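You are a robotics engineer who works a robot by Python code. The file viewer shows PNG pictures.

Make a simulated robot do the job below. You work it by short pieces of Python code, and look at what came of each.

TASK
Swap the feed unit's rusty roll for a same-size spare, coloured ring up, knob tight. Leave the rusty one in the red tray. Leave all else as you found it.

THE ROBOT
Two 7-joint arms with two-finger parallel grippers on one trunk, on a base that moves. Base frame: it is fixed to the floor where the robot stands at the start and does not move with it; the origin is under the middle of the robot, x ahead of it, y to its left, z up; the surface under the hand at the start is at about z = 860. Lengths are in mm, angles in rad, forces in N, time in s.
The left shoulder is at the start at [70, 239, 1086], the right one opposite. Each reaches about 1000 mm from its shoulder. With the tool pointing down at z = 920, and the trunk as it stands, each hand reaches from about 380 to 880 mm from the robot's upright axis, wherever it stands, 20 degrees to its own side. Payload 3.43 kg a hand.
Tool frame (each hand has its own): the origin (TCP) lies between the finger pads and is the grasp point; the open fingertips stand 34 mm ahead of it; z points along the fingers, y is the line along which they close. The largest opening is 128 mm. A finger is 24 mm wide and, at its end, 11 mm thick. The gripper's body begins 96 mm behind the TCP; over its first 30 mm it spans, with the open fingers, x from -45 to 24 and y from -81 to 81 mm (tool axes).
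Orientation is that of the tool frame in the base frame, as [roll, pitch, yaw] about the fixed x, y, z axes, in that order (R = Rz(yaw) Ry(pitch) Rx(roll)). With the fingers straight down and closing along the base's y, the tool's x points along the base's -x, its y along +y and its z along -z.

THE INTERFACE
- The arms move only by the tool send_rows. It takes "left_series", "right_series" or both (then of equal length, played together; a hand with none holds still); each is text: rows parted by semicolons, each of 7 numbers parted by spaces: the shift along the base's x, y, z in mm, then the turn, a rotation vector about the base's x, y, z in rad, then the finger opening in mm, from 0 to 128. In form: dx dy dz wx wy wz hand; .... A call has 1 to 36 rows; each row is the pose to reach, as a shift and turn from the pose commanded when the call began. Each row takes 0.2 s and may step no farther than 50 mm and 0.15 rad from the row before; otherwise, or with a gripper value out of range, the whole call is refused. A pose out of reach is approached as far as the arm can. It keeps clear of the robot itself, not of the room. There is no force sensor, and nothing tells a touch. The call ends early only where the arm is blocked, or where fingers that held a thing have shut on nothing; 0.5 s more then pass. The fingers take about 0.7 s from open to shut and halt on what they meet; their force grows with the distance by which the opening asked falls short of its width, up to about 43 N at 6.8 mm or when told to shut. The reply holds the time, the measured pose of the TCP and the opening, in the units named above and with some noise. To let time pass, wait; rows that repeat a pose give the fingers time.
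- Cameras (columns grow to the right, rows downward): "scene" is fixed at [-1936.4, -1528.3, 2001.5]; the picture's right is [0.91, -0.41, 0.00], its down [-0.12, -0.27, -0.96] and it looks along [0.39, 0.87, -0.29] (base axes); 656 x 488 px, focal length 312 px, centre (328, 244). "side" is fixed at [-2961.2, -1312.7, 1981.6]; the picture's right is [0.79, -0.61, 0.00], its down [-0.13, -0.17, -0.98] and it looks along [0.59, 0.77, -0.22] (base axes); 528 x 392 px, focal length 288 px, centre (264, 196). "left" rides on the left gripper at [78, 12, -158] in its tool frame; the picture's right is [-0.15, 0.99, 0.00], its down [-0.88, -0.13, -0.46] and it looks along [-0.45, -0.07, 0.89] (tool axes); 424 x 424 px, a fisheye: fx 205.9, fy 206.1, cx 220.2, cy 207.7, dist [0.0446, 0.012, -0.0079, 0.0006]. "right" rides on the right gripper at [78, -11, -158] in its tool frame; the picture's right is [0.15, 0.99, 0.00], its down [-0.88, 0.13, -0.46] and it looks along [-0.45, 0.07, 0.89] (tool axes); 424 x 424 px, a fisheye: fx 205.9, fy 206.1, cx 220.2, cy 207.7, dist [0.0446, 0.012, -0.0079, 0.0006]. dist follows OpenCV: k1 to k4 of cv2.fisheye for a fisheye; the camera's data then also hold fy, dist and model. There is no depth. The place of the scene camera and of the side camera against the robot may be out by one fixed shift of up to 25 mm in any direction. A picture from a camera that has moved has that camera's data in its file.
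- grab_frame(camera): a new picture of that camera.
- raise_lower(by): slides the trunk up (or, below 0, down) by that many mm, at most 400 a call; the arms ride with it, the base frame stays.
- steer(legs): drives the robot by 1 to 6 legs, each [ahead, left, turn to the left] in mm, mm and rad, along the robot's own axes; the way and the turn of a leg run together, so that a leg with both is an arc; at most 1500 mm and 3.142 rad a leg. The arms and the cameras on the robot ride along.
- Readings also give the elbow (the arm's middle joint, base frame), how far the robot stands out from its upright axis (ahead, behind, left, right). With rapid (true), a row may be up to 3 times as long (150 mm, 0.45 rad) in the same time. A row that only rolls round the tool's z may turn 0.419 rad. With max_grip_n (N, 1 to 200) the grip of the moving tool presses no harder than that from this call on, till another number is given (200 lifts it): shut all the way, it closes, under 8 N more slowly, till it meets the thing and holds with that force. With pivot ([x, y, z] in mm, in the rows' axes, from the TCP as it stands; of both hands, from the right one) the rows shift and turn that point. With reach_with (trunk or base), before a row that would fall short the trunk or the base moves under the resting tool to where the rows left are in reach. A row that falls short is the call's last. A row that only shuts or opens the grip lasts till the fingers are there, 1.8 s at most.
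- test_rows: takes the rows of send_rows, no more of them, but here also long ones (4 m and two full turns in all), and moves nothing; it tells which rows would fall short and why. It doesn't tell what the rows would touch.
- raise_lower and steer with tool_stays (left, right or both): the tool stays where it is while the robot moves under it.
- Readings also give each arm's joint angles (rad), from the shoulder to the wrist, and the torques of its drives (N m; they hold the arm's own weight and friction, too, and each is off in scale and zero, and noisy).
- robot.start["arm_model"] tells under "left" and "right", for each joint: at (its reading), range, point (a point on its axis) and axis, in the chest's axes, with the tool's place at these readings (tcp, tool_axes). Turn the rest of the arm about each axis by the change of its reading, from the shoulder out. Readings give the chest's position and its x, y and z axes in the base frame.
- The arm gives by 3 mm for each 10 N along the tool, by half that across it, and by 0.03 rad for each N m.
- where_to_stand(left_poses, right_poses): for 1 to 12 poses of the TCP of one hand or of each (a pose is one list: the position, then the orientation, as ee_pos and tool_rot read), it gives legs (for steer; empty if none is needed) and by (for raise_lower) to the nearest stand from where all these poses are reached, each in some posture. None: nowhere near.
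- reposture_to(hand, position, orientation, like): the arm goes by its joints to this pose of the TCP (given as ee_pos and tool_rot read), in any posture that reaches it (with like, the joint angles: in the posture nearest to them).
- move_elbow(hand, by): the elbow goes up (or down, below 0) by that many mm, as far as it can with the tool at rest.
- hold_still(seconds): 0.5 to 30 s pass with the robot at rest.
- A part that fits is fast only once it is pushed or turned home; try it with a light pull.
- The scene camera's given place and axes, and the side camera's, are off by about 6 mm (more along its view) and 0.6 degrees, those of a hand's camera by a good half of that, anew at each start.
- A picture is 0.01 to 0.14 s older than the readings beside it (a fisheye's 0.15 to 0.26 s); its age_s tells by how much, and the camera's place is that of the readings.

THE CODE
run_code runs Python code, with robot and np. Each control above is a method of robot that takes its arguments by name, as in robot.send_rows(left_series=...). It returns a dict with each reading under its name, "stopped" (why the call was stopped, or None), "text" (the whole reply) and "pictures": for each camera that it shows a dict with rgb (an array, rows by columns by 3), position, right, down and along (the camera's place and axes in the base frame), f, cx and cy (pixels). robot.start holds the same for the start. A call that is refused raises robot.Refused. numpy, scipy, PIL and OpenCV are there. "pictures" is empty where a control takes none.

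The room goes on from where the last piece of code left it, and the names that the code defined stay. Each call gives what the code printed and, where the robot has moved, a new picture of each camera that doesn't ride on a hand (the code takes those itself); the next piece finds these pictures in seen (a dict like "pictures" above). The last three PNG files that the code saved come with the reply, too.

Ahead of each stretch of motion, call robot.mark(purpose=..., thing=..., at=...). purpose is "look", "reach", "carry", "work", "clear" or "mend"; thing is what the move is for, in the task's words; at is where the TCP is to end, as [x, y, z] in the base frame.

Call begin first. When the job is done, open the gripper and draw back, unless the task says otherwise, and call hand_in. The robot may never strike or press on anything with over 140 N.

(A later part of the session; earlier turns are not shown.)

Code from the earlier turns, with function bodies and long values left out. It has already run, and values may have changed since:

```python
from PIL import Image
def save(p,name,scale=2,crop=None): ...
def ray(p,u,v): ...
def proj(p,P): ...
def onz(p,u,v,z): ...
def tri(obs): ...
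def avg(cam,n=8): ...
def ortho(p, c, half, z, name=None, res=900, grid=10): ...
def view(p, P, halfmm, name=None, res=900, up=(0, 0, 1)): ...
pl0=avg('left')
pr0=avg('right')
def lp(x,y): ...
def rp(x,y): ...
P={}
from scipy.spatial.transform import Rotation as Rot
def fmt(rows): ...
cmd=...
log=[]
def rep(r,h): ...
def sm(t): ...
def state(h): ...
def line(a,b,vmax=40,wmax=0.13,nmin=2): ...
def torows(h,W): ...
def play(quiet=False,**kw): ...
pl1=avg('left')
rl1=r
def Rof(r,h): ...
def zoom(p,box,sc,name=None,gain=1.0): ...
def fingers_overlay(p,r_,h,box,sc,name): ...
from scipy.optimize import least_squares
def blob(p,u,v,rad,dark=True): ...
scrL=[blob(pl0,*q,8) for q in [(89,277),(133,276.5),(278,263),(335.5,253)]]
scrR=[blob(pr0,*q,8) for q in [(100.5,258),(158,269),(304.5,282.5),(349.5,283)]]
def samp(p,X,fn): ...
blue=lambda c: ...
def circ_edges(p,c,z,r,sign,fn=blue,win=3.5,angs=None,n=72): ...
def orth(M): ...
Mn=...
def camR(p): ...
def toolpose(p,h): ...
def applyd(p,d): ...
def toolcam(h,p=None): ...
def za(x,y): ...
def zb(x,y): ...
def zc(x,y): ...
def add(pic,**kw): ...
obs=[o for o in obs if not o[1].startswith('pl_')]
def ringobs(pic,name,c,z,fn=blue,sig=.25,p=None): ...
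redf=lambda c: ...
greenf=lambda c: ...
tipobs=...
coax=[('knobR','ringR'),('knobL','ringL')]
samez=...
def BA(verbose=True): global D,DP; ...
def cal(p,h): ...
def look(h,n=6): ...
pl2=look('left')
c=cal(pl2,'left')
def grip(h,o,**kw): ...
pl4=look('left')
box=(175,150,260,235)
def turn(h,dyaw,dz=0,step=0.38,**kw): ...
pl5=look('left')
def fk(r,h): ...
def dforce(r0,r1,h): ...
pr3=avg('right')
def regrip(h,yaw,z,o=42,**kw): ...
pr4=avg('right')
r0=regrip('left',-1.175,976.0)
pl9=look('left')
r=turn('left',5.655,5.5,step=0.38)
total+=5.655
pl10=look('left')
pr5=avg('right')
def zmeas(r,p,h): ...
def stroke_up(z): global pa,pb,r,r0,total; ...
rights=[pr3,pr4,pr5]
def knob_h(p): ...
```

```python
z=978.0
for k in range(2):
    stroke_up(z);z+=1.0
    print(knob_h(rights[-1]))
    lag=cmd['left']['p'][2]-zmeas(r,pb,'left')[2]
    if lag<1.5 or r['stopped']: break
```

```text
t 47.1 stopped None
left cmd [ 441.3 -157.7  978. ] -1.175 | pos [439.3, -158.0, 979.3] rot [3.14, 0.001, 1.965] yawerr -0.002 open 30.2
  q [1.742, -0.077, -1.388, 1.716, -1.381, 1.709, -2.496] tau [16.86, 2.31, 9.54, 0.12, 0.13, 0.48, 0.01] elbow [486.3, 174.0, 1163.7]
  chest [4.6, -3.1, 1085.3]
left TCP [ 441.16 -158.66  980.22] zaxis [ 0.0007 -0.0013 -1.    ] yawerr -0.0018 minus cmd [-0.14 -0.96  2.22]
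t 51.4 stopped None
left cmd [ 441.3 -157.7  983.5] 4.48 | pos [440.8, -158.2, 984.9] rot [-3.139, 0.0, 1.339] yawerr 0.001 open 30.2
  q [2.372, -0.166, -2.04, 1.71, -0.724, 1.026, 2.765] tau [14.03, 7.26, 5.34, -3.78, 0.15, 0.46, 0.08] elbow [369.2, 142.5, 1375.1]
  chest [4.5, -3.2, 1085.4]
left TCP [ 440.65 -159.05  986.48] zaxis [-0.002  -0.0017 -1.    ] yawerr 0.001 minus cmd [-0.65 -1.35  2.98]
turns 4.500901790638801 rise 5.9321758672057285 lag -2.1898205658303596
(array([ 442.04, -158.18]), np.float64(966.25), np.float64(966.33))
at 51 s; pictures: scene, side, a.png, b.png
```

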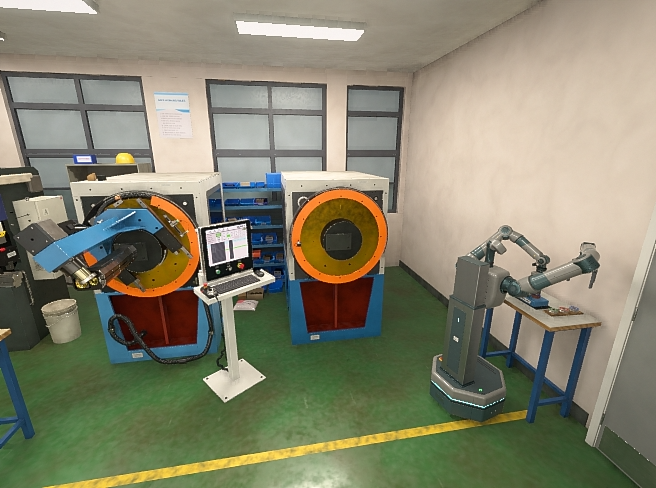

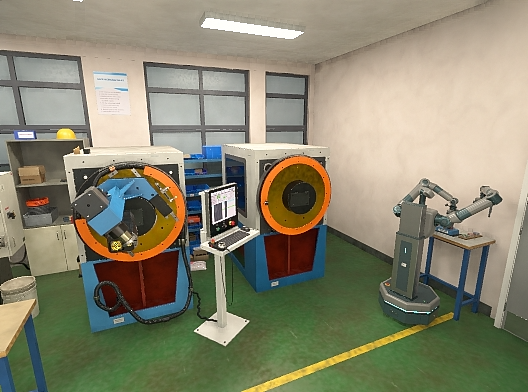

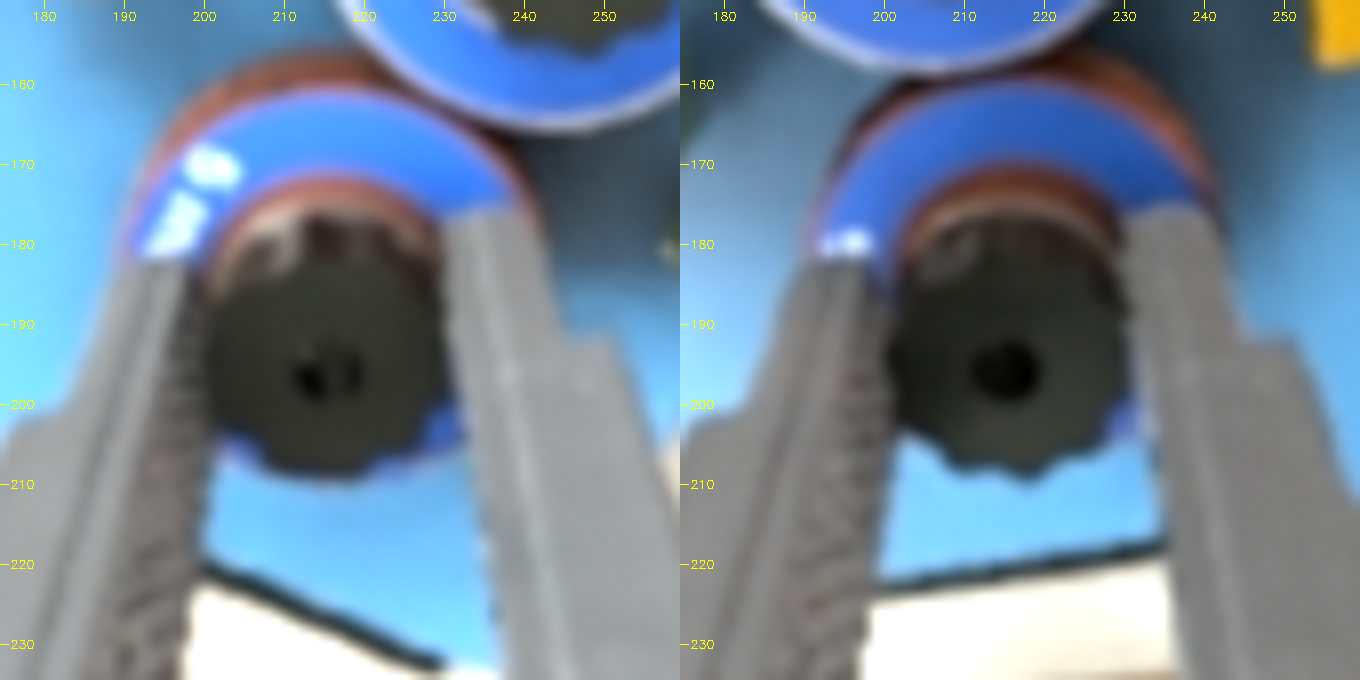

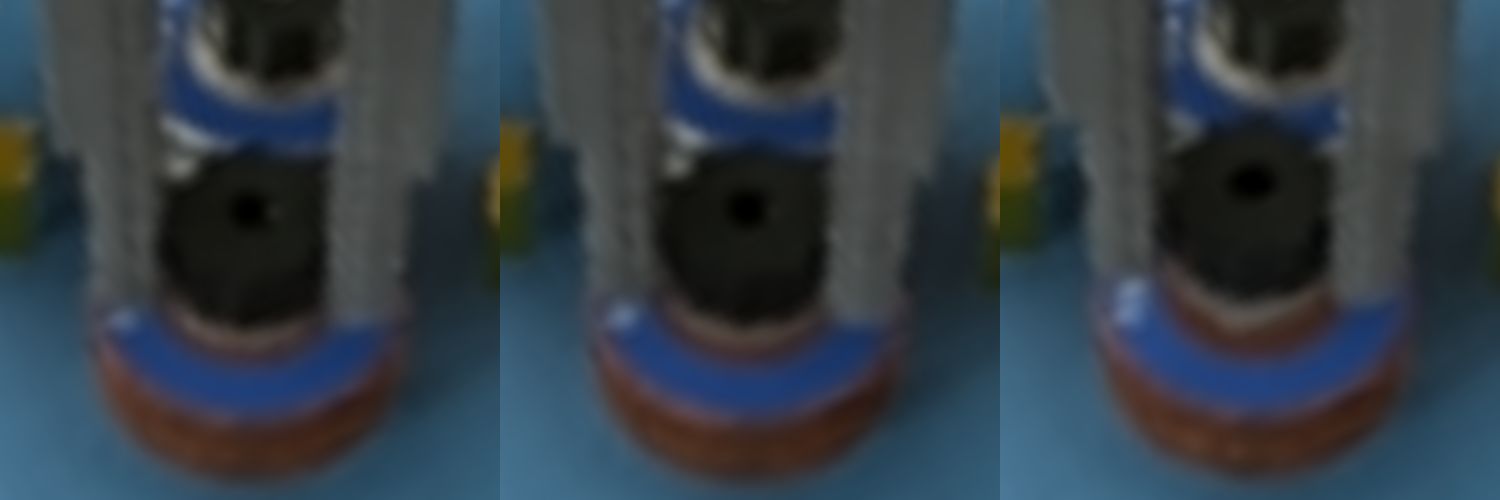

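```python
knob_free=dict(cmd=state('left').copy(),pic=pb,r=r)
c0=cal(pl0,'left');cr0=cal(pr0,'right')
n=np.array([0.973,-0.230])
for uv in [(690,397),(850,422),(1010,455)]:
    X=onz(c0,uv[0]/2.4,uv[1]/2.4,0);print(X.round(0),X[:2]@n)
for uv in [(484,201),(668,222),(634,449),(464,437)]: print('tray',onz(c0,uv[0]/2.4,uv[1]/2.4,890).round(0))
print(tri([(c0,484/2.4,201/2.4),(cr0,*zc(1100,588))]),tri([(c0,634/2.4,449/2.4),(cr0,*zc(1030,1020))]))
print('table corner',tri([(cal(pl4,'left'),78/2.4,124/2.4),(cr0,546/2.4,41/2.4)]))
def test(h,pts):
    return robot.test_rows(**{h+'_series':torows(h,pts)})['text']
print(test('left',[[441.3,-157.7,1030,4.48,0],[440,80,1080,4.48,0],[430,340,1080,4.48,0]]))
print(robot.test_rows(left_series=torows('left',[[441.3,-157.7,1030,4.48,0],[440,80,1080,4.48,0]]+[[430,340,1080,4.48,0]]*10),
 right_series=torows('right',[state('right')]*2+[[441,-158,1030,-1.808,76],[441,-158,950,-1.808,76],[441,-158,1030,-1.808,76],[535,90,1030,-1.5,76],[535,90,905,-1.5,76],[535,90,1020,-1.5,76],[571,-364,1000,-2.48,76],[571,-364,907,-2.48,76],[571,-364,1000,-2.48,76],[441,-158,1000,-1.808,76]]))['text'])
```

```text
[875. 463.  -0.] 744.9737353902942
[997. 972.   0.] 746.0170257992733
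[1188. 1774.    0.] 747.8205180234298
tray [446.  64. 890.]
tray [473. 181. 890.]
tray [631. 145. 890.]
tray [604.  23. 890.]
(array([444.73768799,  64.36135463, 887.38388227]), [array([ 0.02, -0.58]), array([-0.18,  0.28])]) (array([633.43227452, 146.07665284, 883.93046473]), [array([-0.  , -0.01]), array([-0.,  0.])])
table corner (array([ 210.22574312, -427.94233909,  865.33201914]), [array([-0.8 , -2.81]), array([-0.6 ,  2.27])])
every row is in reach
right hand would fall short: row 6, 7, 8, 9 (row 6: joint 1, 2 at its end (1 is at the shoulder); short by 217.0 mm and 0.262 rad; the last pose is in reach with the trunk moved by -200.0 mm; with reach_with the robot looks for a place from which the rows are in reach)
at 51 s; pictures: scene, side
```

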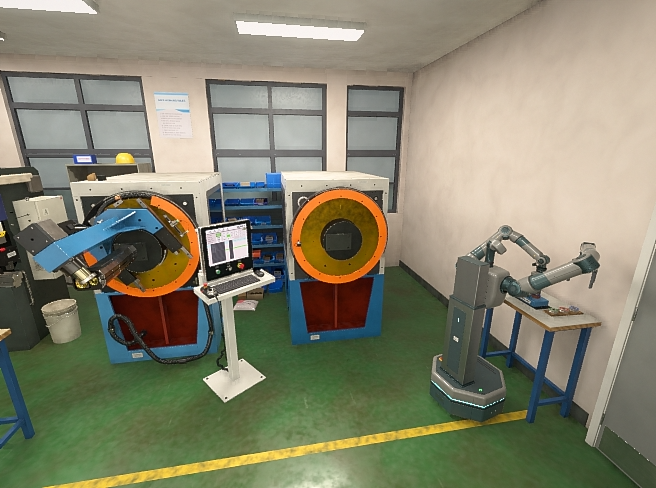

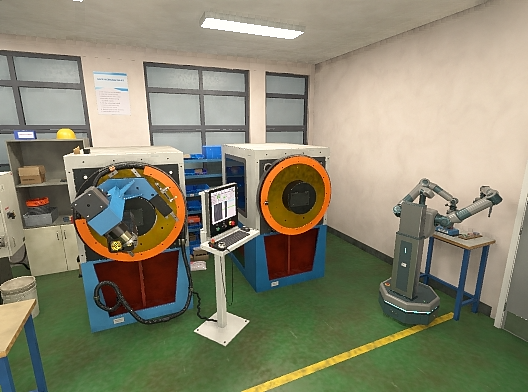

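```python
from scipy.interpolate import BSpline
def curve(ctrl,vmax=42,wmax=0.13,k=2,ease=0.7):
    C=np.array(ctrl,float);m=len(C);k=min(k,m-1)
    t=np.r_[[0]*k,np.linspace(0,1,m-k+1),[1]*k]
    S=BSpline(t,C,k)(np.linspace(0,1,2000))
    d=np.diff(S,axis=0);ds=np.maximum(np.linalg.norm(d[:,:3],axis=1)/vmax,np.abs(d[:,3])/wmax)+1e-9
    L=np.r_[0,np.cumsum(ds)]
    n=int(np.ceil(L[-1]*(1+0.5*ease)));u=np.arange(1,n+1)/n;u=((1-ease)*u+ease*sm(u))*L[-1]
    return np.stack([np.interp(u,L,S[:,i]) for i in range(5)],1)
robot.mark(purpose='carry',thing="knob, lifted off and held aside",at=[430,340,1080])
s=state('left')
W=[s+[0,0,dz,0,0] for dz in (5,13,24)]
W+=list(curve([W[-1],[441.3,-157.7,1060,4.48,0],[440,-60,1075,4.48,0],[430,340,1080,4.48,0]],ease=0.5))
r=play(left=W)
pl11=look('left');save(pl11,'l.png',2.0)
pr6=look('right');view(cal(pr6,'right'),(441,-157,940),45,'b.png',res=700)
def chain(h,qq,r):
    m=robot.start['arm_model'][h];q=np.array(qq)-np.array(m['at'])
    pts=np.array(m['point'],float);ax=np.array(m['axis'],float);t=np.array(m['tcp'],float);T=np.array(m['tool_axes'],float).T
    for i in range(7):
        Rm=Rot.from_rotvec(ax[i]/np.linalg.norm(ax[i])*q[i]).as_matrix();o=pts[i].copy()
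        pts[i+1:]=(pts[i+1:]-o)@Rm.T+o;ax[i+1:]=ax[i+1:]@Rm.T;t=Rm@(t-o)+o;T=Rm@T
    C=np.array(r['chest axes']).T;c=np.array(r['chest position'])
    return pts@C.T+c,C@t+c,orth(C@T)
def Rdown(yaw): return Rot.from_euler('xyz',[np.pi,0,np.pi+yaw]).as_matrix()
def ik(h,p,yaw,q0,r):
    rg=np.array(robot.start['arm_model'][h]['range'])
    def f(q):
        _,t,T=chain(h,q,r);return np.r_[t-p,300*Rot.from_matrix(T@Rdown(yaw).T).as_rotvec(),0.5*(q-q0)]
    s=least_squares(f,np.clip(q0,rg[:,0]+.11,rg[:,1]-.11),bounds=(rg[:,0]+.1,rg[:,1]-.1));return s.x,np.abs(s.fun[:6]).max()
qn=np.array(r['right_joint angles'])
for q0 in [[1.8,.7,-1.3,2.0,-1.2,1.7,0],[2.0,.7,-1.5,2.0,-1.1,1.5,0]]:
    q,e=ik('right',np.array([441,-158,1080]),-1.808,np.array(q0),r);print(q.round(2),e)
    for u in np.linspace(0,1,11):
        pts,t,T=chain('right',qn+(q-qn)*u,r);print('  ',t.round(0),T[:,2].round(2),'elbow',pts[3].round(0),'wall',round(746-max(t[:2]@n,(pts[:,:2]@n).max())))
```

```text
t 56.5 stopped None
left cmd [ 430.  340. 1080.] 4.48 | pos [427.5, 338.7, 1084.2] rot [-3.137, 0.003, 1.337] yawerr -0.001 open 30.2
  q [2.583, 1.049, -2.124, 2.124, -0.995, 1.642, 2.297] tau [9.89, -11.32, 8.05, -3.12, -0.04, -0.1, 0.09] elbow [211.2, 599.7, 1276.5]
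  chest [2.9, -1.2, 1085.4]
left TCP [ 428.13  337.03 1082.83] zaxis [-0.0046 -0.0027 -1.    ] yawerr -0.0005 minus cmd [-1.87 -2.97  2.83]
right TCP [ 478.79 -398.54 1149.51] zaxis [-0.0027  0.001  -1.    ] yawerr -0.0013 minus cmd [-0.41 -1.04  0.31]
[ 1.93  0.67 -1.33  2.1  -1.07  1.81  0.19] 0.00022995983465534664
   [ 475. -398. 1150.] [ 0.  0. -1.] elbow [ 172. -549. 1365.] wall 193
   [ 436. -461. 1143.] [ 0.05  0.1  -0.99] elbow [ 109. -596. 1322.] wall 216
   [ 407. -496. 1115.] [ 0.08  0.22 -0.97] elbow [  70. -632. 1260.] wall 236
   [ 396. -500. 1077.] [ 0.09  0.35 -0.93] elbow [  61. -656. 1191.] wall 246
   [ 402. -477. 1043.] [ 0.08  0.46 -0.88] elbow [  81. -667. 1125.] wall 238
   [ 419. -432. 1022.] [ 0.03  0.54 -0.84] elbow [ 127. -665. 1075.] wall 216
   [ 439. -373. 1017.] [-0.04  0.55 -0.83] elbow [ 191. -650. 1049.] wall 194
   [ 452. -309. 1025.] [-0.1   0.51 -0.86] elbow [ 261. -622. 1053.] wall 184
   [ 456. -247. 1042.] [-0.13  0.39 -0.91] elbow [ 326. -584. 1086.] wall 194
   [ 450. -195. 1061.] [-0.1   0.22 -0.97] elbow [ 375. -536. 1145.] wall 228
   [ 441. -158. 1080.] [-0.  0. -1.] elbow [ 399. -480. 1221.] wall 239
[ 2.11  0.69 -1.55  2.1  -1.03  1.67  0.11] 0.00013606442047375822
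   [ 475. -398. 1150.] [ 0.  0. -1.] elbow [ 172. -549. 1365.] wall 193
   [ 436. -463. 1143.] [ 0.06  0.11 -0.99] elbow [ 105. -596. 1323.] wall 216
   [ 408. -497. 1114.] [ 0.1   0.24 -0.97] elbow [  64. -632. 1260.] wall 235
   [ 399. -499. 1076.] [ 0.12  0.38 -0.92] elbow [  55. -656. 1190.] wall 243
   [ 409. -472. 1042.] [ 0.11  0.5  -0.86] elbow [  78. -667. 1125.] wall 237
   [ 428. -422. 1024.] [ 0.05  0.57 -0.82] elbow [ 126. -665. 1079.] wall 213
   [ 448. -358. 1022.] [-0.02  0.59 -0.81] elbow [ 192. -650. 1060.] wall 191
   [ 458. -291. 1033.] [-0.09  0.54 -0.84] elbow [ 261. -623. 1073.] wall 182
   [ 458. -230. 1049.] [-0.12  0.42 -0.9 ] elbow [ 321. -586. 1116.] wall 196
   [ 450. -184. 1065.] [-0.09  0.23 -0.97] elbow [ 361. -539. 1185.] wall 231
   [ 441. -158. 1080.] [-0.  0. -1.] elbow [ 371. -485. 1267.] wall 257
at 57 s; pictures: scene, side, l.png, b.png
```

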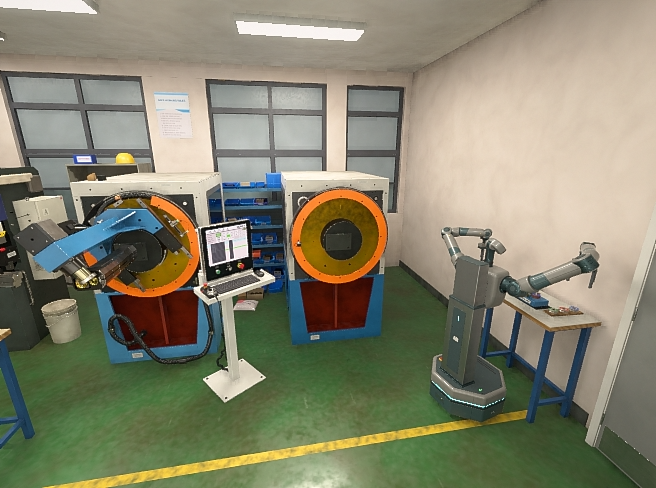

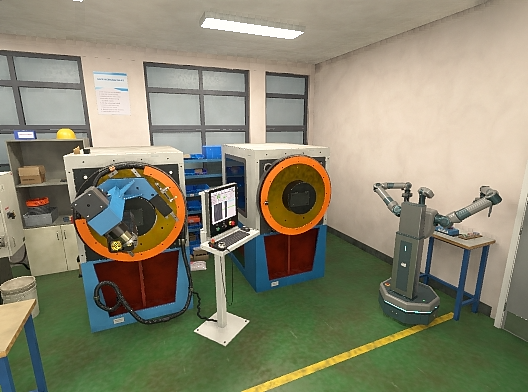

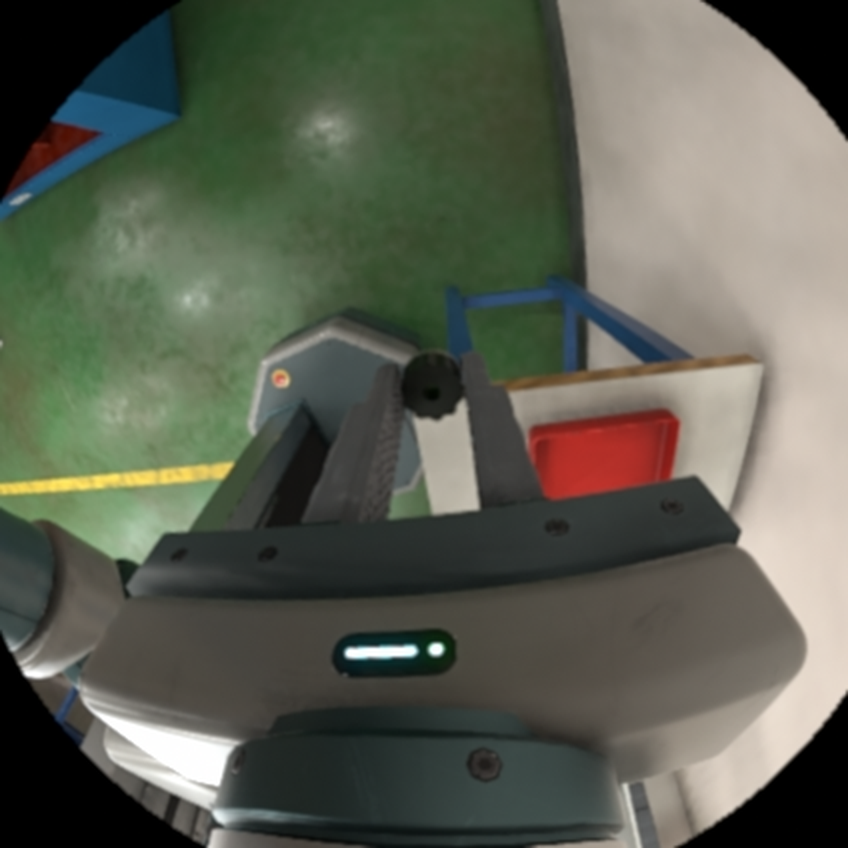

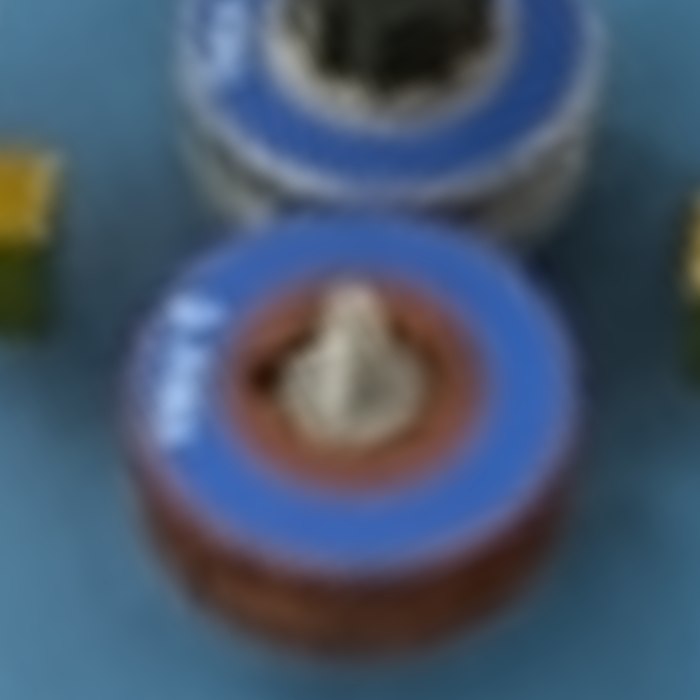

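```python
for zz in [1045,1060]:
    q,e=ik('right',np.array([441,-158,zz]),-1.808,np.array([2.1,.7,-1.6,2.0,-1.1,1.5,0]),r);print(q.round(2),e)
    for u in np.linspace(.4,1,13):
        pts,t,T=chain('right',qn+(q-qn)*u,r)
        print('  ',t.round(0),(t+T@[0,75,34]).round(0),(t+T@[0,-75,34]).round(0))
```

```text
[ 2.12  0.69 -1.66  2.15 -1.07  1.56  0.11] 0.00015973866612739585
   [ 412. -467. 1029.] [ 484. -428. 1021.] [ 347. -473.  978.]
   [ 421. -443. 1016.] [ 495. -407. 1006.] [ 354. -442.  969.]
   [ 432. -414. 1008.] [ 506. -380.  995.] [ 361. -409.  965.]
   [ 442. -381. 1004.] [ 515. -349.  987.] [ 369. -373.  965.]
   [ 450. -347. 1003.] [ 523. -316.  982.] [ 375. -338.  970.]
   [ 456. -312. 1006.] [ 528. -283.  980.] [ 380. -303.  977.]
   [ 459. -278. 1011.] [ 530. -251.  981.] [ 381. -269.  985.]
   [ 459. -247. 1017.] [ 530. -223.  982.] [ 381. -237.  993.]
   [ 457. -219. 1023.] [ 527. -200.  985.] [ 378. -209. 1000.]
   [ 453. -195. 1029.] [ 524. -183.  988.] [ 375. -184. 1006.]
   [ 449. -177. 1034.] [ 520. -174.  993.] [ 371. -164. 1010.]
   [ 444. -164. 1039.] [ 517. -171. 1001.] [ 368. -149. 1011.]
   [ 441. -158. 1045.] [ 514. -176. 1011.] [ 368. -140. 1011.]
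[ 2.14  0.69 -1.64  2.13 -1.04  1.59  0.09] 0.0001451619313570518
   [ 412. -468. 1034.] [ 484. -429. 1027.] [ 347. -473.  983.]
   [ 421. -444. 1022.] [ 495. -408. 1013.] [ 354. -443.  975.]
   [ 432. -415. 1015.] [ 506. -381. 1003.] [ 362. -410.  972.]
   [ 442. -383. 1012.] [ 516. -350.  995.] [ 369. -375.  973.]
   [ 450. -349. 1012.] [ 523. -317.  992.] [ 376. -340.  978.]
   [ 456. -314. 1016.] [ 529. -284.  991.] [ 380. -305.  986.]
   [ 459. -280. 1022.] [ 531. -252.  991.] [ 382. -271.  995.]
   [ 460. -249. 1028.] [ 530. -224.  994.] [ 381. -240. 1004.]
   [ 458. -221. 1035.] [ 528. -201.  997.] [ 379. -211. 1012.]
   [ 454. -197. 1042.] [ 524. -184. 1001.] [ 375. -186. 1019.]
   [ 449. -178. 1048.] [ 520. -174. 1007.] [ 372. -166. 1023.]
   [ 445. -165. 1054.] [ 517. -171. 1015.] [ 369. -150. 1025.]
   [ 441. -158. 1060.] [ 514. -176. 1026.] [ 368. -140. 1026.]
at 57 s; pictures: none, as the robot has not moved
```

```python
robot.mark(purpose='reach',thing="rusty roll",at=[441,-158,950])
q,e=ik('right',np.array([441,-158,1045]),-1.808,np.array([2.1,.7,-1.6,2.0,-1.1,1.5,0]),r)
r=robot.reposture_to(hand='right',position=[441,-158,1045],orientation=[np.pi,0,np.pi-1.808],like=[float(v) for v in q])
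cmd['right']=dict(p=np.array([441.,-158,1045]),yaw=-1.808,o=128.)
rep(r,['right','left'])
pr7=look('right');rr7=r;c=cal(pr7,'right')
save(pr7,'r.png',2.4)
ortho(c,(441,-157),45,935.6,'o.png',res=900,grid=5);
for cc in [(441.3,-157.6),(455.4,-100.4)]:
    o=circ_edges(c,cc,935.6,26.6,-1);i=circ_edges(c,o[0],935.6,17.2,1);print(o[0].round(2),round(o[1],2),o[3:],i[0].round(2),round(i[1],2),i[3:])
print(test('right',[[441,-158,950,-1.808,76],[441,-158,1030,-1.808,76],[535,100,1030,-1.808,76],[535,100,905,-1.808,76],[535,90,1020,-1.808,76],[571,-364,1000,-2.48,76],[571,-364,907,-2.48,76],[571,-364,1000,-2.48,76],[441,-158,1000,-1.808,76]]))
```

```text
Traceback (most recent call last):
  File "code22", line 3, in <module>
    r=robot.reposture_to(hand='right',position=[441,-158,1045],orientation=[np.pi,0,np.pi-1.808],like=[float(v) for v in q])
Refused: it found no way there; nothing moved
at 57 s; pictures: scene, side
```

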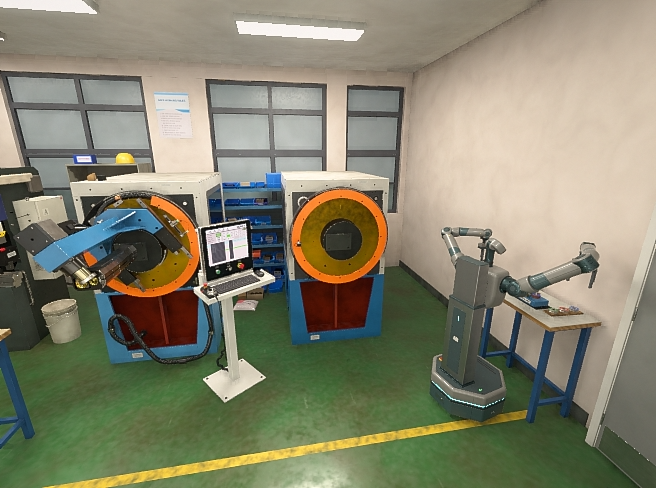

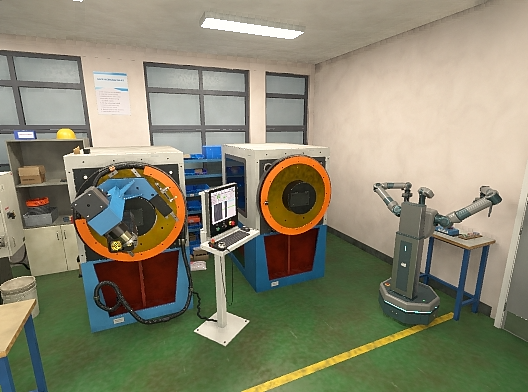

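```python
def ik1(h,p,yaw,q0,r,q1):
    rg=np.array(robot.start['arm_model'][h]['range'])
    def f(q):
        _,t,T=chain(h,q,r);return np.r_[t-p,300*Rot.from_matrix(T@Rdown(yaw).T).as_rotvec(),100*(q[0]-q1)]
    s=least_squares(f,np.clip(q0,rg[:,0]+.03,rg[:,1]-.03),bounds=(rg[:,0]+.02,rg[:,1]-.02));return s.x,np.abs(s.fun).max()
r=log[-1]
def pathinfo(q):
    us=np.linspace(0,1,41);o=[chain('right',qn+(q-qn)*u,r) for u in us]
    T=np.array([x[1] for x in o]);Ls=T[0]+(T[-1]-T[0])*us[:,None]
    tips=np.array([[x[1]+x[2]@[0,s*75,34] for s in (-1,1)] for x in o]).reshape(-1,3)
    return 'dev',np.linalg.norm(T-Ls,axis=1).max().round(),'sink',(min(T[0,2],T[-1,2])-T[:,2].min()).round(),'tipmin',tips[:,2].min().round(),'over unit',tips[tips[:,1]>-250][:,2].min().round(),'elbow',o[-1][0][3].round()
for zz in [1020,1045]:
  for q1 in [1.2,1.5,1.8,2.1,2.4,2.7,2.9]:
    q,e=ik1('right',np.array([441,-158,zz]),-1.808,np.array([q1,.7,-1.6,2.0,-1.1,1.5,0]),r,q1)
    print(zz,q.round(2),round(e,2),*pathinfo(q))
print(test('right',[[441,-158,1030,-1.808,76],[441,-158,950,-1.808,76]]))
print(test('right',[[470,-330,1000,-1,76],[441,-158,1010,-1.808,76],[441,-158,950,-1.808,76],[441,-158,1030,-1.808,76],[535,100,1030,-1.808,76],[535,100,905,-1.808,76]]))
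```

```text
1020 [ 1.53  0.62 -1.    2.21 -1.25  1.99  0.32] 33.45 dev 207.0 sink 46.0 tipmin 926.0 over unit 934.0 elbow [ 434. -467. 1091.]
1020 [ 1.58  0.62 -1.04  2.19 -1.23  1.99  0.32] 7.7 dev 207.0 sink 48.0 tipmin 930.0 over unit 940.0 elbow [ 435. -464. 1106.]
1020 [ 1.8   0.68 -1.32  2.19 -1.19  1.78  0.24] 0.0 dev 201.0 sink 40.0 tipmin 945.0 over unit 948.0 elbow [ 410. -485. 1175.]
1020 [ 2.1   0.7  -1.7   2.19 -1.12  1.52  0.12] 0.0 dev 193.0 sink 31.0 tipmin 952.0 over unit 963.0 elbow [ 372. -489. 1260.]
1020 [ 2.4   0.62 -2.08  2.19 -1.    1.25 -0.03] 0.0 dev 181.0 sink 24.0 tipmin 951.0 over unit 970.0 elbow [ 328. -464. 1346.]
1020 [ 2.7   0.38 -2.52  2.19 -0.72  0.92 -0.36] 0.0 dev 159.0 sink 16.0 tipmin 950.0 over unit 961.0 elbow [ 266. -380. 1441.]
1020 [ 2.73  0.35 -2.55  2.2  -0.68  0.89 -0.39] 16.74 dev 156.0 sink 18.0 tipmin 952.0 over unit 963.0 elbow [ 256. -370. 1450.]
1045 [ 1.59  0.62 -1.    2.18 -1.2   1.99  0.31] 39.06 dev 206.0 sink 52.0 tipmin 945.0 over unit 956.0 elbow [ 433. -466. 1112.]
1045 [ 1.63  0.61 -1.04  2.16 -1.19  1.99  0.31] 13.31 dev 206.0 sink 56.0 tipmin 949.0 over unit 961.0 elbow [ 433. -463. 1126.]
1045 [ 1.8   0.66 -1.25  2.15 -1.15  1.84  0.24] 0.0 dev 202.0 sink 51.0 tipmin 961.0 over unit 969.0 elbow [ 414. -479. 1178.]
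1045 [ 2.1   0.69 -1.63  2.15 -1.08  1.58  0.12] 0.0 dev 194.0 sink 42.0 tipmin 965.0 over unit 980.0 elbow [ 372. -488. 1262.]
1045 [ 2.4   0.63 -2.02  2.15 -0.96  1.33 -0.04] 0.0 dev 183.0 sink 36.0 tipmin 963.0 over unit 989.0 elbow [ 324. -469. 1345.]
1045 [ 2.7   0.43 -2.44  2.15 -0.72  1.02 -0.33] 0.0 dev 164.0 sink 29.0 tipmin 959.0 over unit 982.0 elbow [ 261. -399. 1436.]
1045 [ 2.77  0.35 -2.55  2.16 -0.62  0.94 -0.44] 12.52 dev 157.0 sink 28.0 tipmin 960.0 over unit 983.0 elbow [ 240. -369. 1458.]
every row is in reach
right hand would fall short: row 5, 6 (row 5: joint 1, 2 at its end (1 is at the shoulder); short by 227.0 mm and 0.0 rad; another posture of the arm reaches the last pose; with reach_with the robot looks for a place from which the rows are in reach)
at 57 s; pictures: scene, side
```

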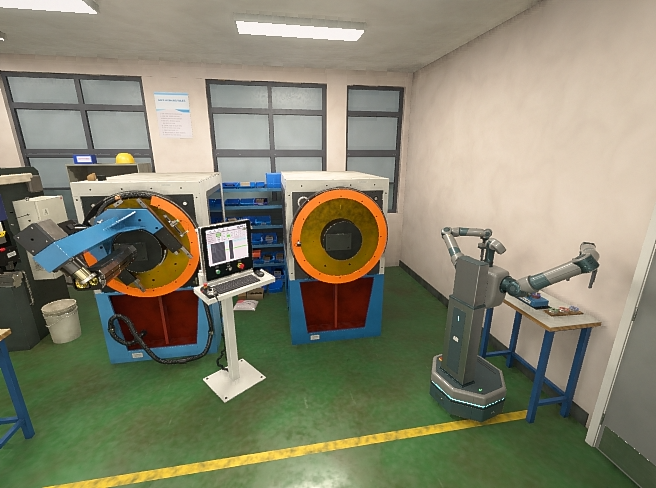

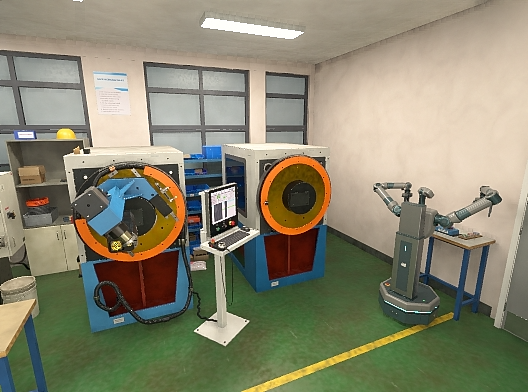

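```python
robot.mark(purpose='reach',thing="rusty roll",at=[441,-158,950])
done=False
for zz,q1 in [(1045,2.4),(1040,2.55),(1035,2.3),(1045,2.68)]:
    q,e=ik1('right',np.array([441,-158,zz]),-1.808,np.array([q1,.7,-1.6,2.0,-1.1,1.5,0]),log[-1],q1)
    try:
        r=robot.reposture_to(hand='right',position=[441,-158,zz],orientation=[3.14159,0,3.14159-1.808],like=[float(v) for v in q])
        done=True;break
    except robot.Refused as e: print(zz,q1,e)
if done:
    cmd['right']=dict(p=np.array([441.,-158,zz]),yaw=-1.808,o=128.);log.append(r)
    rep(r,['right','left'])
    pr7=look('right');rr7=r;c=cal(pr7,'right')
    save(pr7,'r.png',2.4)
    ortho(c,(441,-157),45,935.6,'o.png',res=900,grid=5);
    for cc in [(441.3,-157.6),(455.4,-100.4)]:
        o=circ_edges(c,cc,935.6,26.6,-1);i=circ_edges(c,o[0],935.6,17.2,1);print(o[0].round(2),round(o[1],2),o[3:],i[0].round(2),round(i[1],2),i[3:])
    print(test('right',[[441,-158,950,-1.808,76],[441,-158,1030,-1.808,76],[535,100,1030,-1.808,76],[535,100,905,-1.808,76],[535,90,1020,-1.808,76],[571,-364,1000,-2.48,76],[571,-364,907,-2.48,76],[571,-364,1000,-2.48,76],[441,-158,1000,-1.808,76]]))
```

```text
1045 2.4 it found no way there; nothing moved
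1040 2.55 it found no way there; nothing moved
1035 2.3 it found no way there; nothing moved
1045 2.68 it found no way there; nothing moved
at 57 s; pictures: scene, side
```

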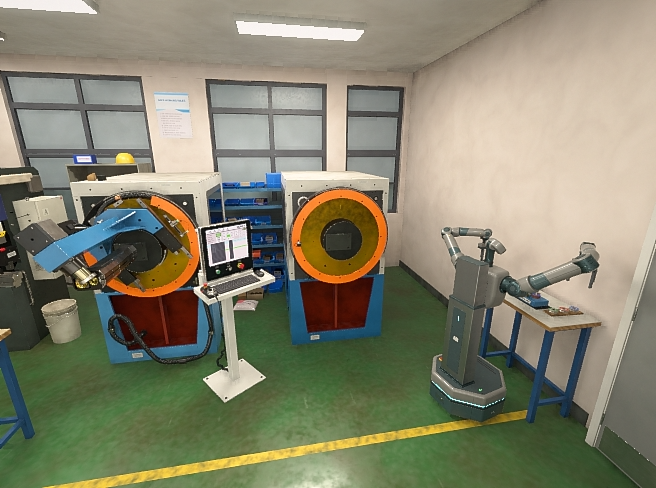

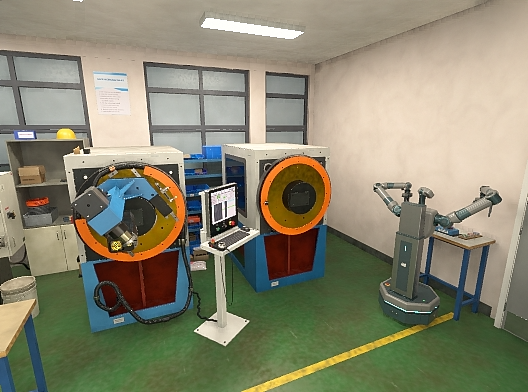

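```python
import time
robot.mark(purpose='reach',thing="rusty roll",at=[441,-158,950])
r=log[-1];done=False
cands=[((441,-158,1090),-1.808),((441,-158,1140),-1.808),((441,-220,1060),-1.808),((441,-158,1060),-1.0),((430,-280,1040),-1.5),((430,-280,1100),-1.5),((420,-340,1040),-1.2),((420,-340,1100),-1.2),((441,-250,1150),-1.2)]
for pos,yaw in cands:
    for q1 in [2.4,2.0,2.7]:
        q,e=ik1('right',np.array(pos),yaw,np.array([q1,.7,-1.6,2.0,-1.1,1.5,0]),r,q1)
        if e>1: continue
        us=np.linspace(0,1,41);o=[chain('right',qn+(q-qn)*u,r) for u in us]
        tips=np.array([[x[1]+x[2]@[0,s*75,34] for s in (-1,1)] for x in o]).reshape(-1,3)
        if tips[:,2].min()<935: continue
        t0=time.time()
        try:
            r=robot.reposture_to(hand='right',position=list(pos),orientation=[3.14159,0,3.14159+yaw],like=[float(v) for v in q])
            done=True;break
        except robot.Refused as e: print(pos,yaw,q.round(2),e,round(time.time()-t0,1))
    if done: break
if done:
    print('moved',pos,yaw,q)
    cmd['right']=dict(p=np.array(pos,float),yaw=yaw,o=128.);log.append(r)
    rep(r,['right','left'])
    pr7=look('right');rr7=r;c=cal(pr7,'right')
    save(pr7,'r.png',2.4)
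```

```text
(441, -158, 1090) -1.808 [ 2.4   0.65 -1.91  2.08 -0.91  1.46 -0.05] it found no way there; nothing moved 2.0
(441, -158, 1090) -1.808 [ 2.    0.67 -1.39  2.08 -1.04  1.78  0.16] it found no way there; nothing moved 2.0
(441, -158, 1090) -1.808 [ 2.7   0.49 -2.32  2.08 -0.71  1.19 -0.31] it found no way there; nothing moved 2.5
(441, -158, 1140) -1.808 [ 2.4   0.65 -1.8   1.99 -0.86  1.59 -0.06] it found no way there; nothing moved 1.2
(441, -158, 1140) -1.808 [ 2.    0.63 -1.26  1.99 -0.99  1.91  0.18] it found no way there; nothing moved 1.3
(441, -158, 1140) -1.808 [ 2.7   0.53 -2.22  1.99 -0.68  1.35 -0.31] it found no way there; nothing moved 1.8
(441, -220, 1060) -1.808 [ 2.4   0.8  -1.98  2.15 -0.99  1.46 -0.13] it found no way there; nothing moved 2.0
moved (441, -220, 1060) -1.808 [ 2.          0.8390635  -1.46317273  2.15437617 -1.08777704  1.7561642   0.04361979]
t 64.0 stopped None
right cmd [ 441. -220. 1060.] -1.808 | pos [440.6, -219.4, 1060.1] rot [3.139, 0.0, 1.332] yawerr -0.002 open 128.1
  q [1.962, 0.838, -1.4, 2.168, -1.089, 1.791, 0.073] tau [18.53, -4.15, 7.58, -3.94, 0.01, 0.17, -0.03] elbow [354.9, -534.5, 1207.6]
left cmd [ 430.  340. 1080.] 4.48 | pos [428.5, 337.9, 1081.7] rot [-3.137, 0.003, 1.337] yawerr -0.001 open 30.2
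  q [2.583, 1.047, -2.126, 2.124, -0.995, 1.641, 2.297] tau [9.68, -11.47, 7.87, -3.21, -0.15, -0.15, 0.08] elbow [209.7, 598.8, 1277.6]
  chest [3.3, -0.7, 1085.3]
right TCP [ 441.96 -219.14 1060.9 ] zaxis [ 0.0028 -0.0002 -1.    ] yawerr -0.0023 minus cmd [0.96 0.86 0.9 ]
at 64 s; pictures: scene, side, r.png
```

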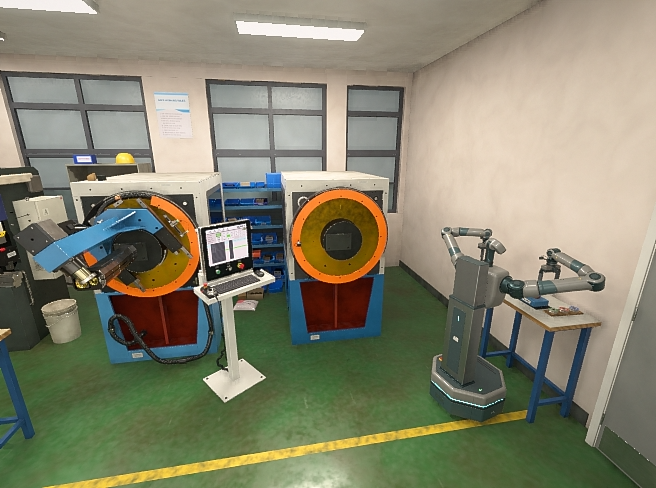

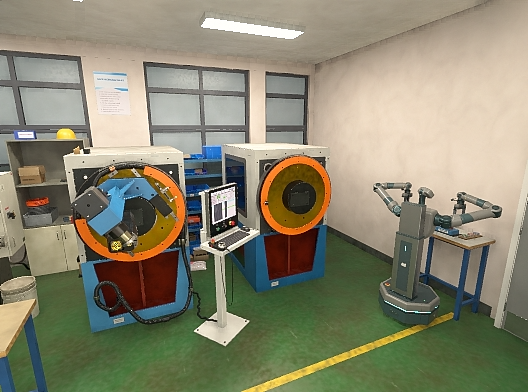

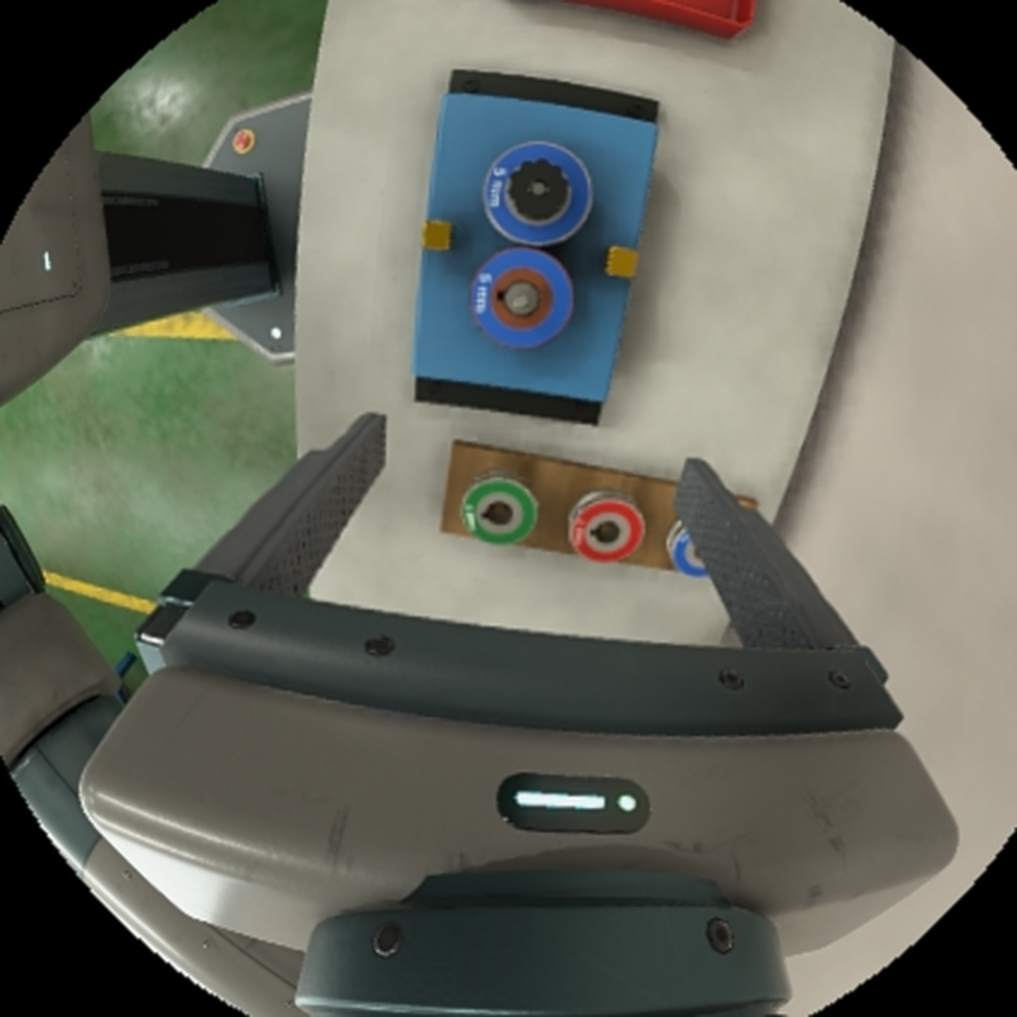

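```python
def fuse(p,r_,h):
    # average the camera's pose with the independent TCP reading
    t1,R1=toolpose(p,h);t2=np.array(r_[h+'_ee_pos']);R2=Rof(r_,h)
    t=(t1+t2)/2;Rm=orth(R1+R2)
    q=dict(p);q['position']=t+Rm@Mn[h][0];q['right'],q['down'],q['along']=(Rm@Mn[h][1]).T
    return q
pics={'pl0':(fuse(pl0,robot.start,'left'),'left'),'pl1':(fuse(pl1,rl1,'left'),'left'),'pr0':(fuse(pr0,robot.start,'right'),'right'),
 'pr7':(fuse(pr7,rr7,'right'),'right'),'pl2':(fuse(pl2,log[1],'left'),'left'),'pl4':(fuse(pl4,log[3],'left'),'left'),'pl5':(fuse(pl5,log[4],'left'),'left')}
yel=lambda c:(c[...,0]-c[...,2])
def autoobs(pic,rings=(),dots=(),posts=()):
    p,h=pics[pic];c=cal(p,h)
    for k in rings:
        fn={'green':greenf,'red':redf}.get(k,blue);ringobs(pic,k,P[k][:2],P[k][2],fn,sig=.25,p=c)
    for k in dots: obs.append((pic,k,blob(c,*proj(c,P[k]),5,False),.4))
autoobs('pr7',['ringR','ringL','green','red'],['knobL'])
autoobs('pl2',['ringR','ringL'],['knobL','knobR'])
autoobs('pl4',['ringL','green','red'],['knobL','knobR'])
autoobs('pl5',['ringL'],['knobL','knobR'])
import inspect
def BA2():
    global D,DP
    names=sorted({o[1] for o in obs});pn=list(pics)
    x0=np.r_[D['left'],D['right'],[11.3,34,0.3, 21.4,-102.7,29.6,53.9],np.zeros(6*len(pn)),np.concatenate([P[n] for n in names])]
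    def unpack(x):
        d={'left':x[:6],'right':x[6:12]};g=x[12:19];dp={n:x[19+6*i:25+6*i] for i,n in enumerate(pn)}
        o=19+6*len(pn);W={n:x[o+3*i:o+3*i+3] for i,n in enumerate(names)}
        return d,g,dp,W
    def f(x,show=False):
        d,g,dp,W=unpack(x);res=[]
        for h in d: res+=[d[h][:3]/2.5,d[h][3:]/0.006]
        res+=[[(g[0]-11.5)/.7,(g[1]-34)/.7,g[2]/.5]]
        C={}
        for n in pn:
            res+=[dp[n][:3]/.55,dp[n][3:]/.0012];C[n]=applyd(pics[n][0],d[pics[n][1]]+dp[n])
        for pic,k,uv,s in obs:
            e=proj(C[pic],W[k])-uv;res.append(e/s)
            if show and np.abs(e/s).max()>1.8: print('res',pic,k,e.round(2))
        T={h:applyd(toolcam(h),d[h]) for h in d}
        for h,o,sy,sx,uv,s in tipobs: res.append((proj(T[h],[sx*g[0],sy*(o/2+g[2]),g[1]])-uv)/s)
        for h,sc in [('left',scrL),('right',scrR)]:
            for uv,y in zip(sc,[-g[6],-g[5],g[5],g[6]]): res.append((proj(T[h],[g[3],y,g[4]])-uv)/.3)
        for a,b in coax: res.append((W[a][:2]-W[b][:2])/.4)
        for a,b in samez: res.append([(W[a][2]-W[b][2])/.2])
        return np.concatenate(res)
    s=least_squares(f,x0,x_scale='jac',loss='soft_l1',f_scale=2)
    d,g,dp,W=unpack(s.x);sd=np.sqrt(np.diag(np.linalg.pinv(s.jac.T@s.jac)));ds,gs,_,Ws=unpack(sd)
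    D=d;DP=dp;P.update(W);f(s.x,True)
    print('cost',s.cost,len(s.fun)-len(x0))
    for h in d: print(h,d[h].round(4),ds[h].round(4))
    for n in names: print(n,W[n].round(1),Ws[n].round(2))
BA2()
c=applyd(pics['pr7'][0],D['right']+DP['pr7'])
ortho(c,P['ringR'][:2],35,P['ringR'][2],'o.png',res=900,grid=5);
print(test('right',[[441,-158,1000,-1.808,76],[441,-158,950,-1.808,76],[441,-158,1030,-1.808,76],[535,100,1030,-1.808,76],[535,100,900,-1.808,76],[535,90,1020,-1.808,76],[571,-364,1000,-2.48,76],[571,-364,907,-2.48,76],[571,-364,1000,-2.48,76],[441,-158,1000,-1.808,76]]))
```

```text
pr7 ringR [ 439.44 -158.88] 27.13 70 [ 439.48 -159.12] 17.29 72
pr7 ringL [ 453.44 -101.78] 27.01 71 [ 453.65 -101.64] 17.7 68
pr7 green [ 405.92 -316.63] 27.08 63 [ 406.05 -316.77] 17.76 64
pr7 red [ 487.48 -341.35] 27.11 72 [ 487.77 -341.29] 17.72 72
pl2 ringR [ 441.28 -157.96] 26.81 30 [ 441.5  -158.79] 17.51 46
pl2 ringL [ 455.04 -101.57] 27.0 72 [ 455.56 -101.62] 17.69 57
pl4 ringL [ 454.48 -101.56] 26.91 40 [ 455.45 -101.41] 18.0 32
pl4 green [ 413.18 -317.56] 26.97 71 [ 413.23 -317.61] 17.96 69
pl4 red [ 495.07 -339.99] 26.98 67 [ 495.26 -339.96] 17.8 70
pl5 ringL [ 452.7  -101.36] 27.09 68 [ 452.66 -101.2 ] 17.81 52
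res pl4 green [-0.02 -0.5 ]
cost 50.38695090048874 113
left [ 4.1388  0.5026 -3.2262 -0.0024  0.0011  0.0004] [0.4285 0.6478 1.0932 0.0028 0.002  0.0014]
right [-2.6485 -1.6663 -1.7831 -0.0032 -0.0007 -0.0036] [0.3785 0.6287 1.0958 0.0025 0.0018 0.0014]
blue [ 570.5 -364.5  893.8] [0.83 0.85 1.38]
c_far_L [530.2 -58.2 907.2] [0.84 0.83 1.48]
c_far_R [ 488.6 -230.7  907.2] [0.86 1.06 1.48]
c_near_L [406.9 -28.1 907.2] [0.77 0.8  1.47]
c_near_R [ 364.4 -200.9  907.2] [0.88 0.94 1.48]
green [ 408.7 -315.7  893.8] [0.57 0.63 1.37]
knobL [ 454.5 -101.1  953.7] [0.36 0.38 1.18]
knobR [ 440.5 -158.4  953.7] [0.37 0.39 1.18]
post_far [ 497.6 -141.6  932.2] [0.54 0.59 1.35]
post_near [ 397.  -117.   932.2] [0.53 0.54 1.35]
red [ 490.  -339.6  893.8] [0.6  0.7  1.37]
ringL [ 454.5 -101.2  936.5] [0.35 0.37 1.22]
ringR [ 440.6 -158.3  936.5] [0.37 0.4  1.23]
every row is in reach
at 64 s; pictures: scene, side, o.png
```

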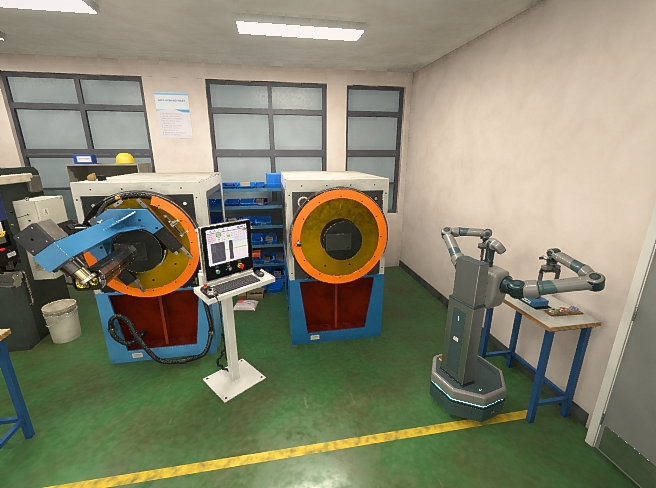

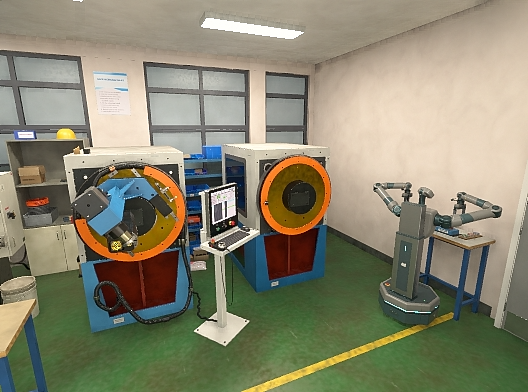

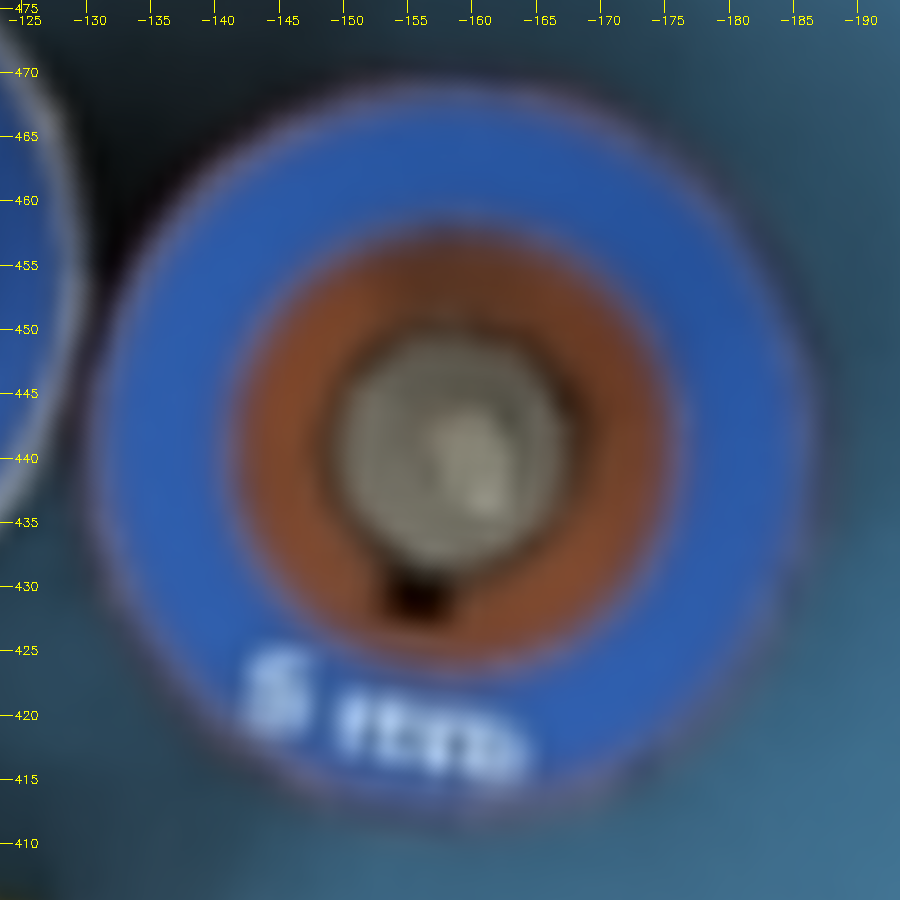

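```python
SX,SY=440.4,-158.6
Y0=-1.808
W=list(curve([state('right'),[SX,SY,1040,Y0,74],[SX,SY,990,Y0,74]],vmax=28,ease=0.4))
W+=[[SX,SY,z,Y0,74] for z in (976,964,955,951)]
r=play(right=W);rr8=r
pr8=look('right');c=cal(pr8,'right')
def ring_in_tool(p,h,guess,fn=blue,RO=27.05,RI=17.55,mask=None):
    # fit the ring's centre (tool frame, 3 DoF), ring square to the tool's z
    T=applyd(toolcam(h,p),D[h]);g=np.array(guess,float)
    for it in range(2):
        o=circ_edges(T,g[:2],g[2],RO,-1,fn,n=120);i=circ_edges(T,g[:2],g[2],RI,1,fn,n=120)
        def f(q):
            return np.r_[[np.hypot(*(onz(T,*uv,q[2])[:2]-q[:2]))-RO for uv in o[2]],[np.hypot(*(onz(T,*uv,q[2])[:2]-q[:2]))-RI for uv in i[2]]]
        s=least_squares(f,g,loss='cauchy',f_scale=.3);s2=least_squares(lambda q:f(np.r_[q,guess[2]]),g[:2],loss='cauchy',f_scale=.3)
        g=np.r_[s2.x,guess[2]]
    print('ring in tool: free',s.x.round(2),'fixed z',g.round(2),o[3],i[3],s.fun.std().round(2))
    return g
g8=ring_in_tool(pr8,'right',[0,0,14.5])
save(pr8,'r.png',2.4)
```

```text
t 66.2 stopped None
right cmd [ 440.4 -158.6  951. ] -1.808 | pos [440.8, -159.8, 951.3] rot [3.141, -0.002, 1.332] yawerr -0.002 open 73.1
  q [1.798, 0.714, -1.511, 2.278, -1.309, 1.614, 0.243] tau [19.32, -2.3, 8.74, -2.37, -0.18, -0.07, 0.08] elbow [405.6, -497.6, 1163.9]
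  chest [3.4, 1.1, 1085.8]
right TCP [ 440.17 -157.99  952.07] zaxis [ 0.0023  0.0014 -1.    ] yawerr -0.0011 minus cmd [-0.23  0.61  1.07]
ring in tool: free [-0.79 -0.37 16.23] fixed z [ 0.01 -0.64 14.5 ] 109 120 0.25
at 66 s; pictures: scene, side, r.png
```

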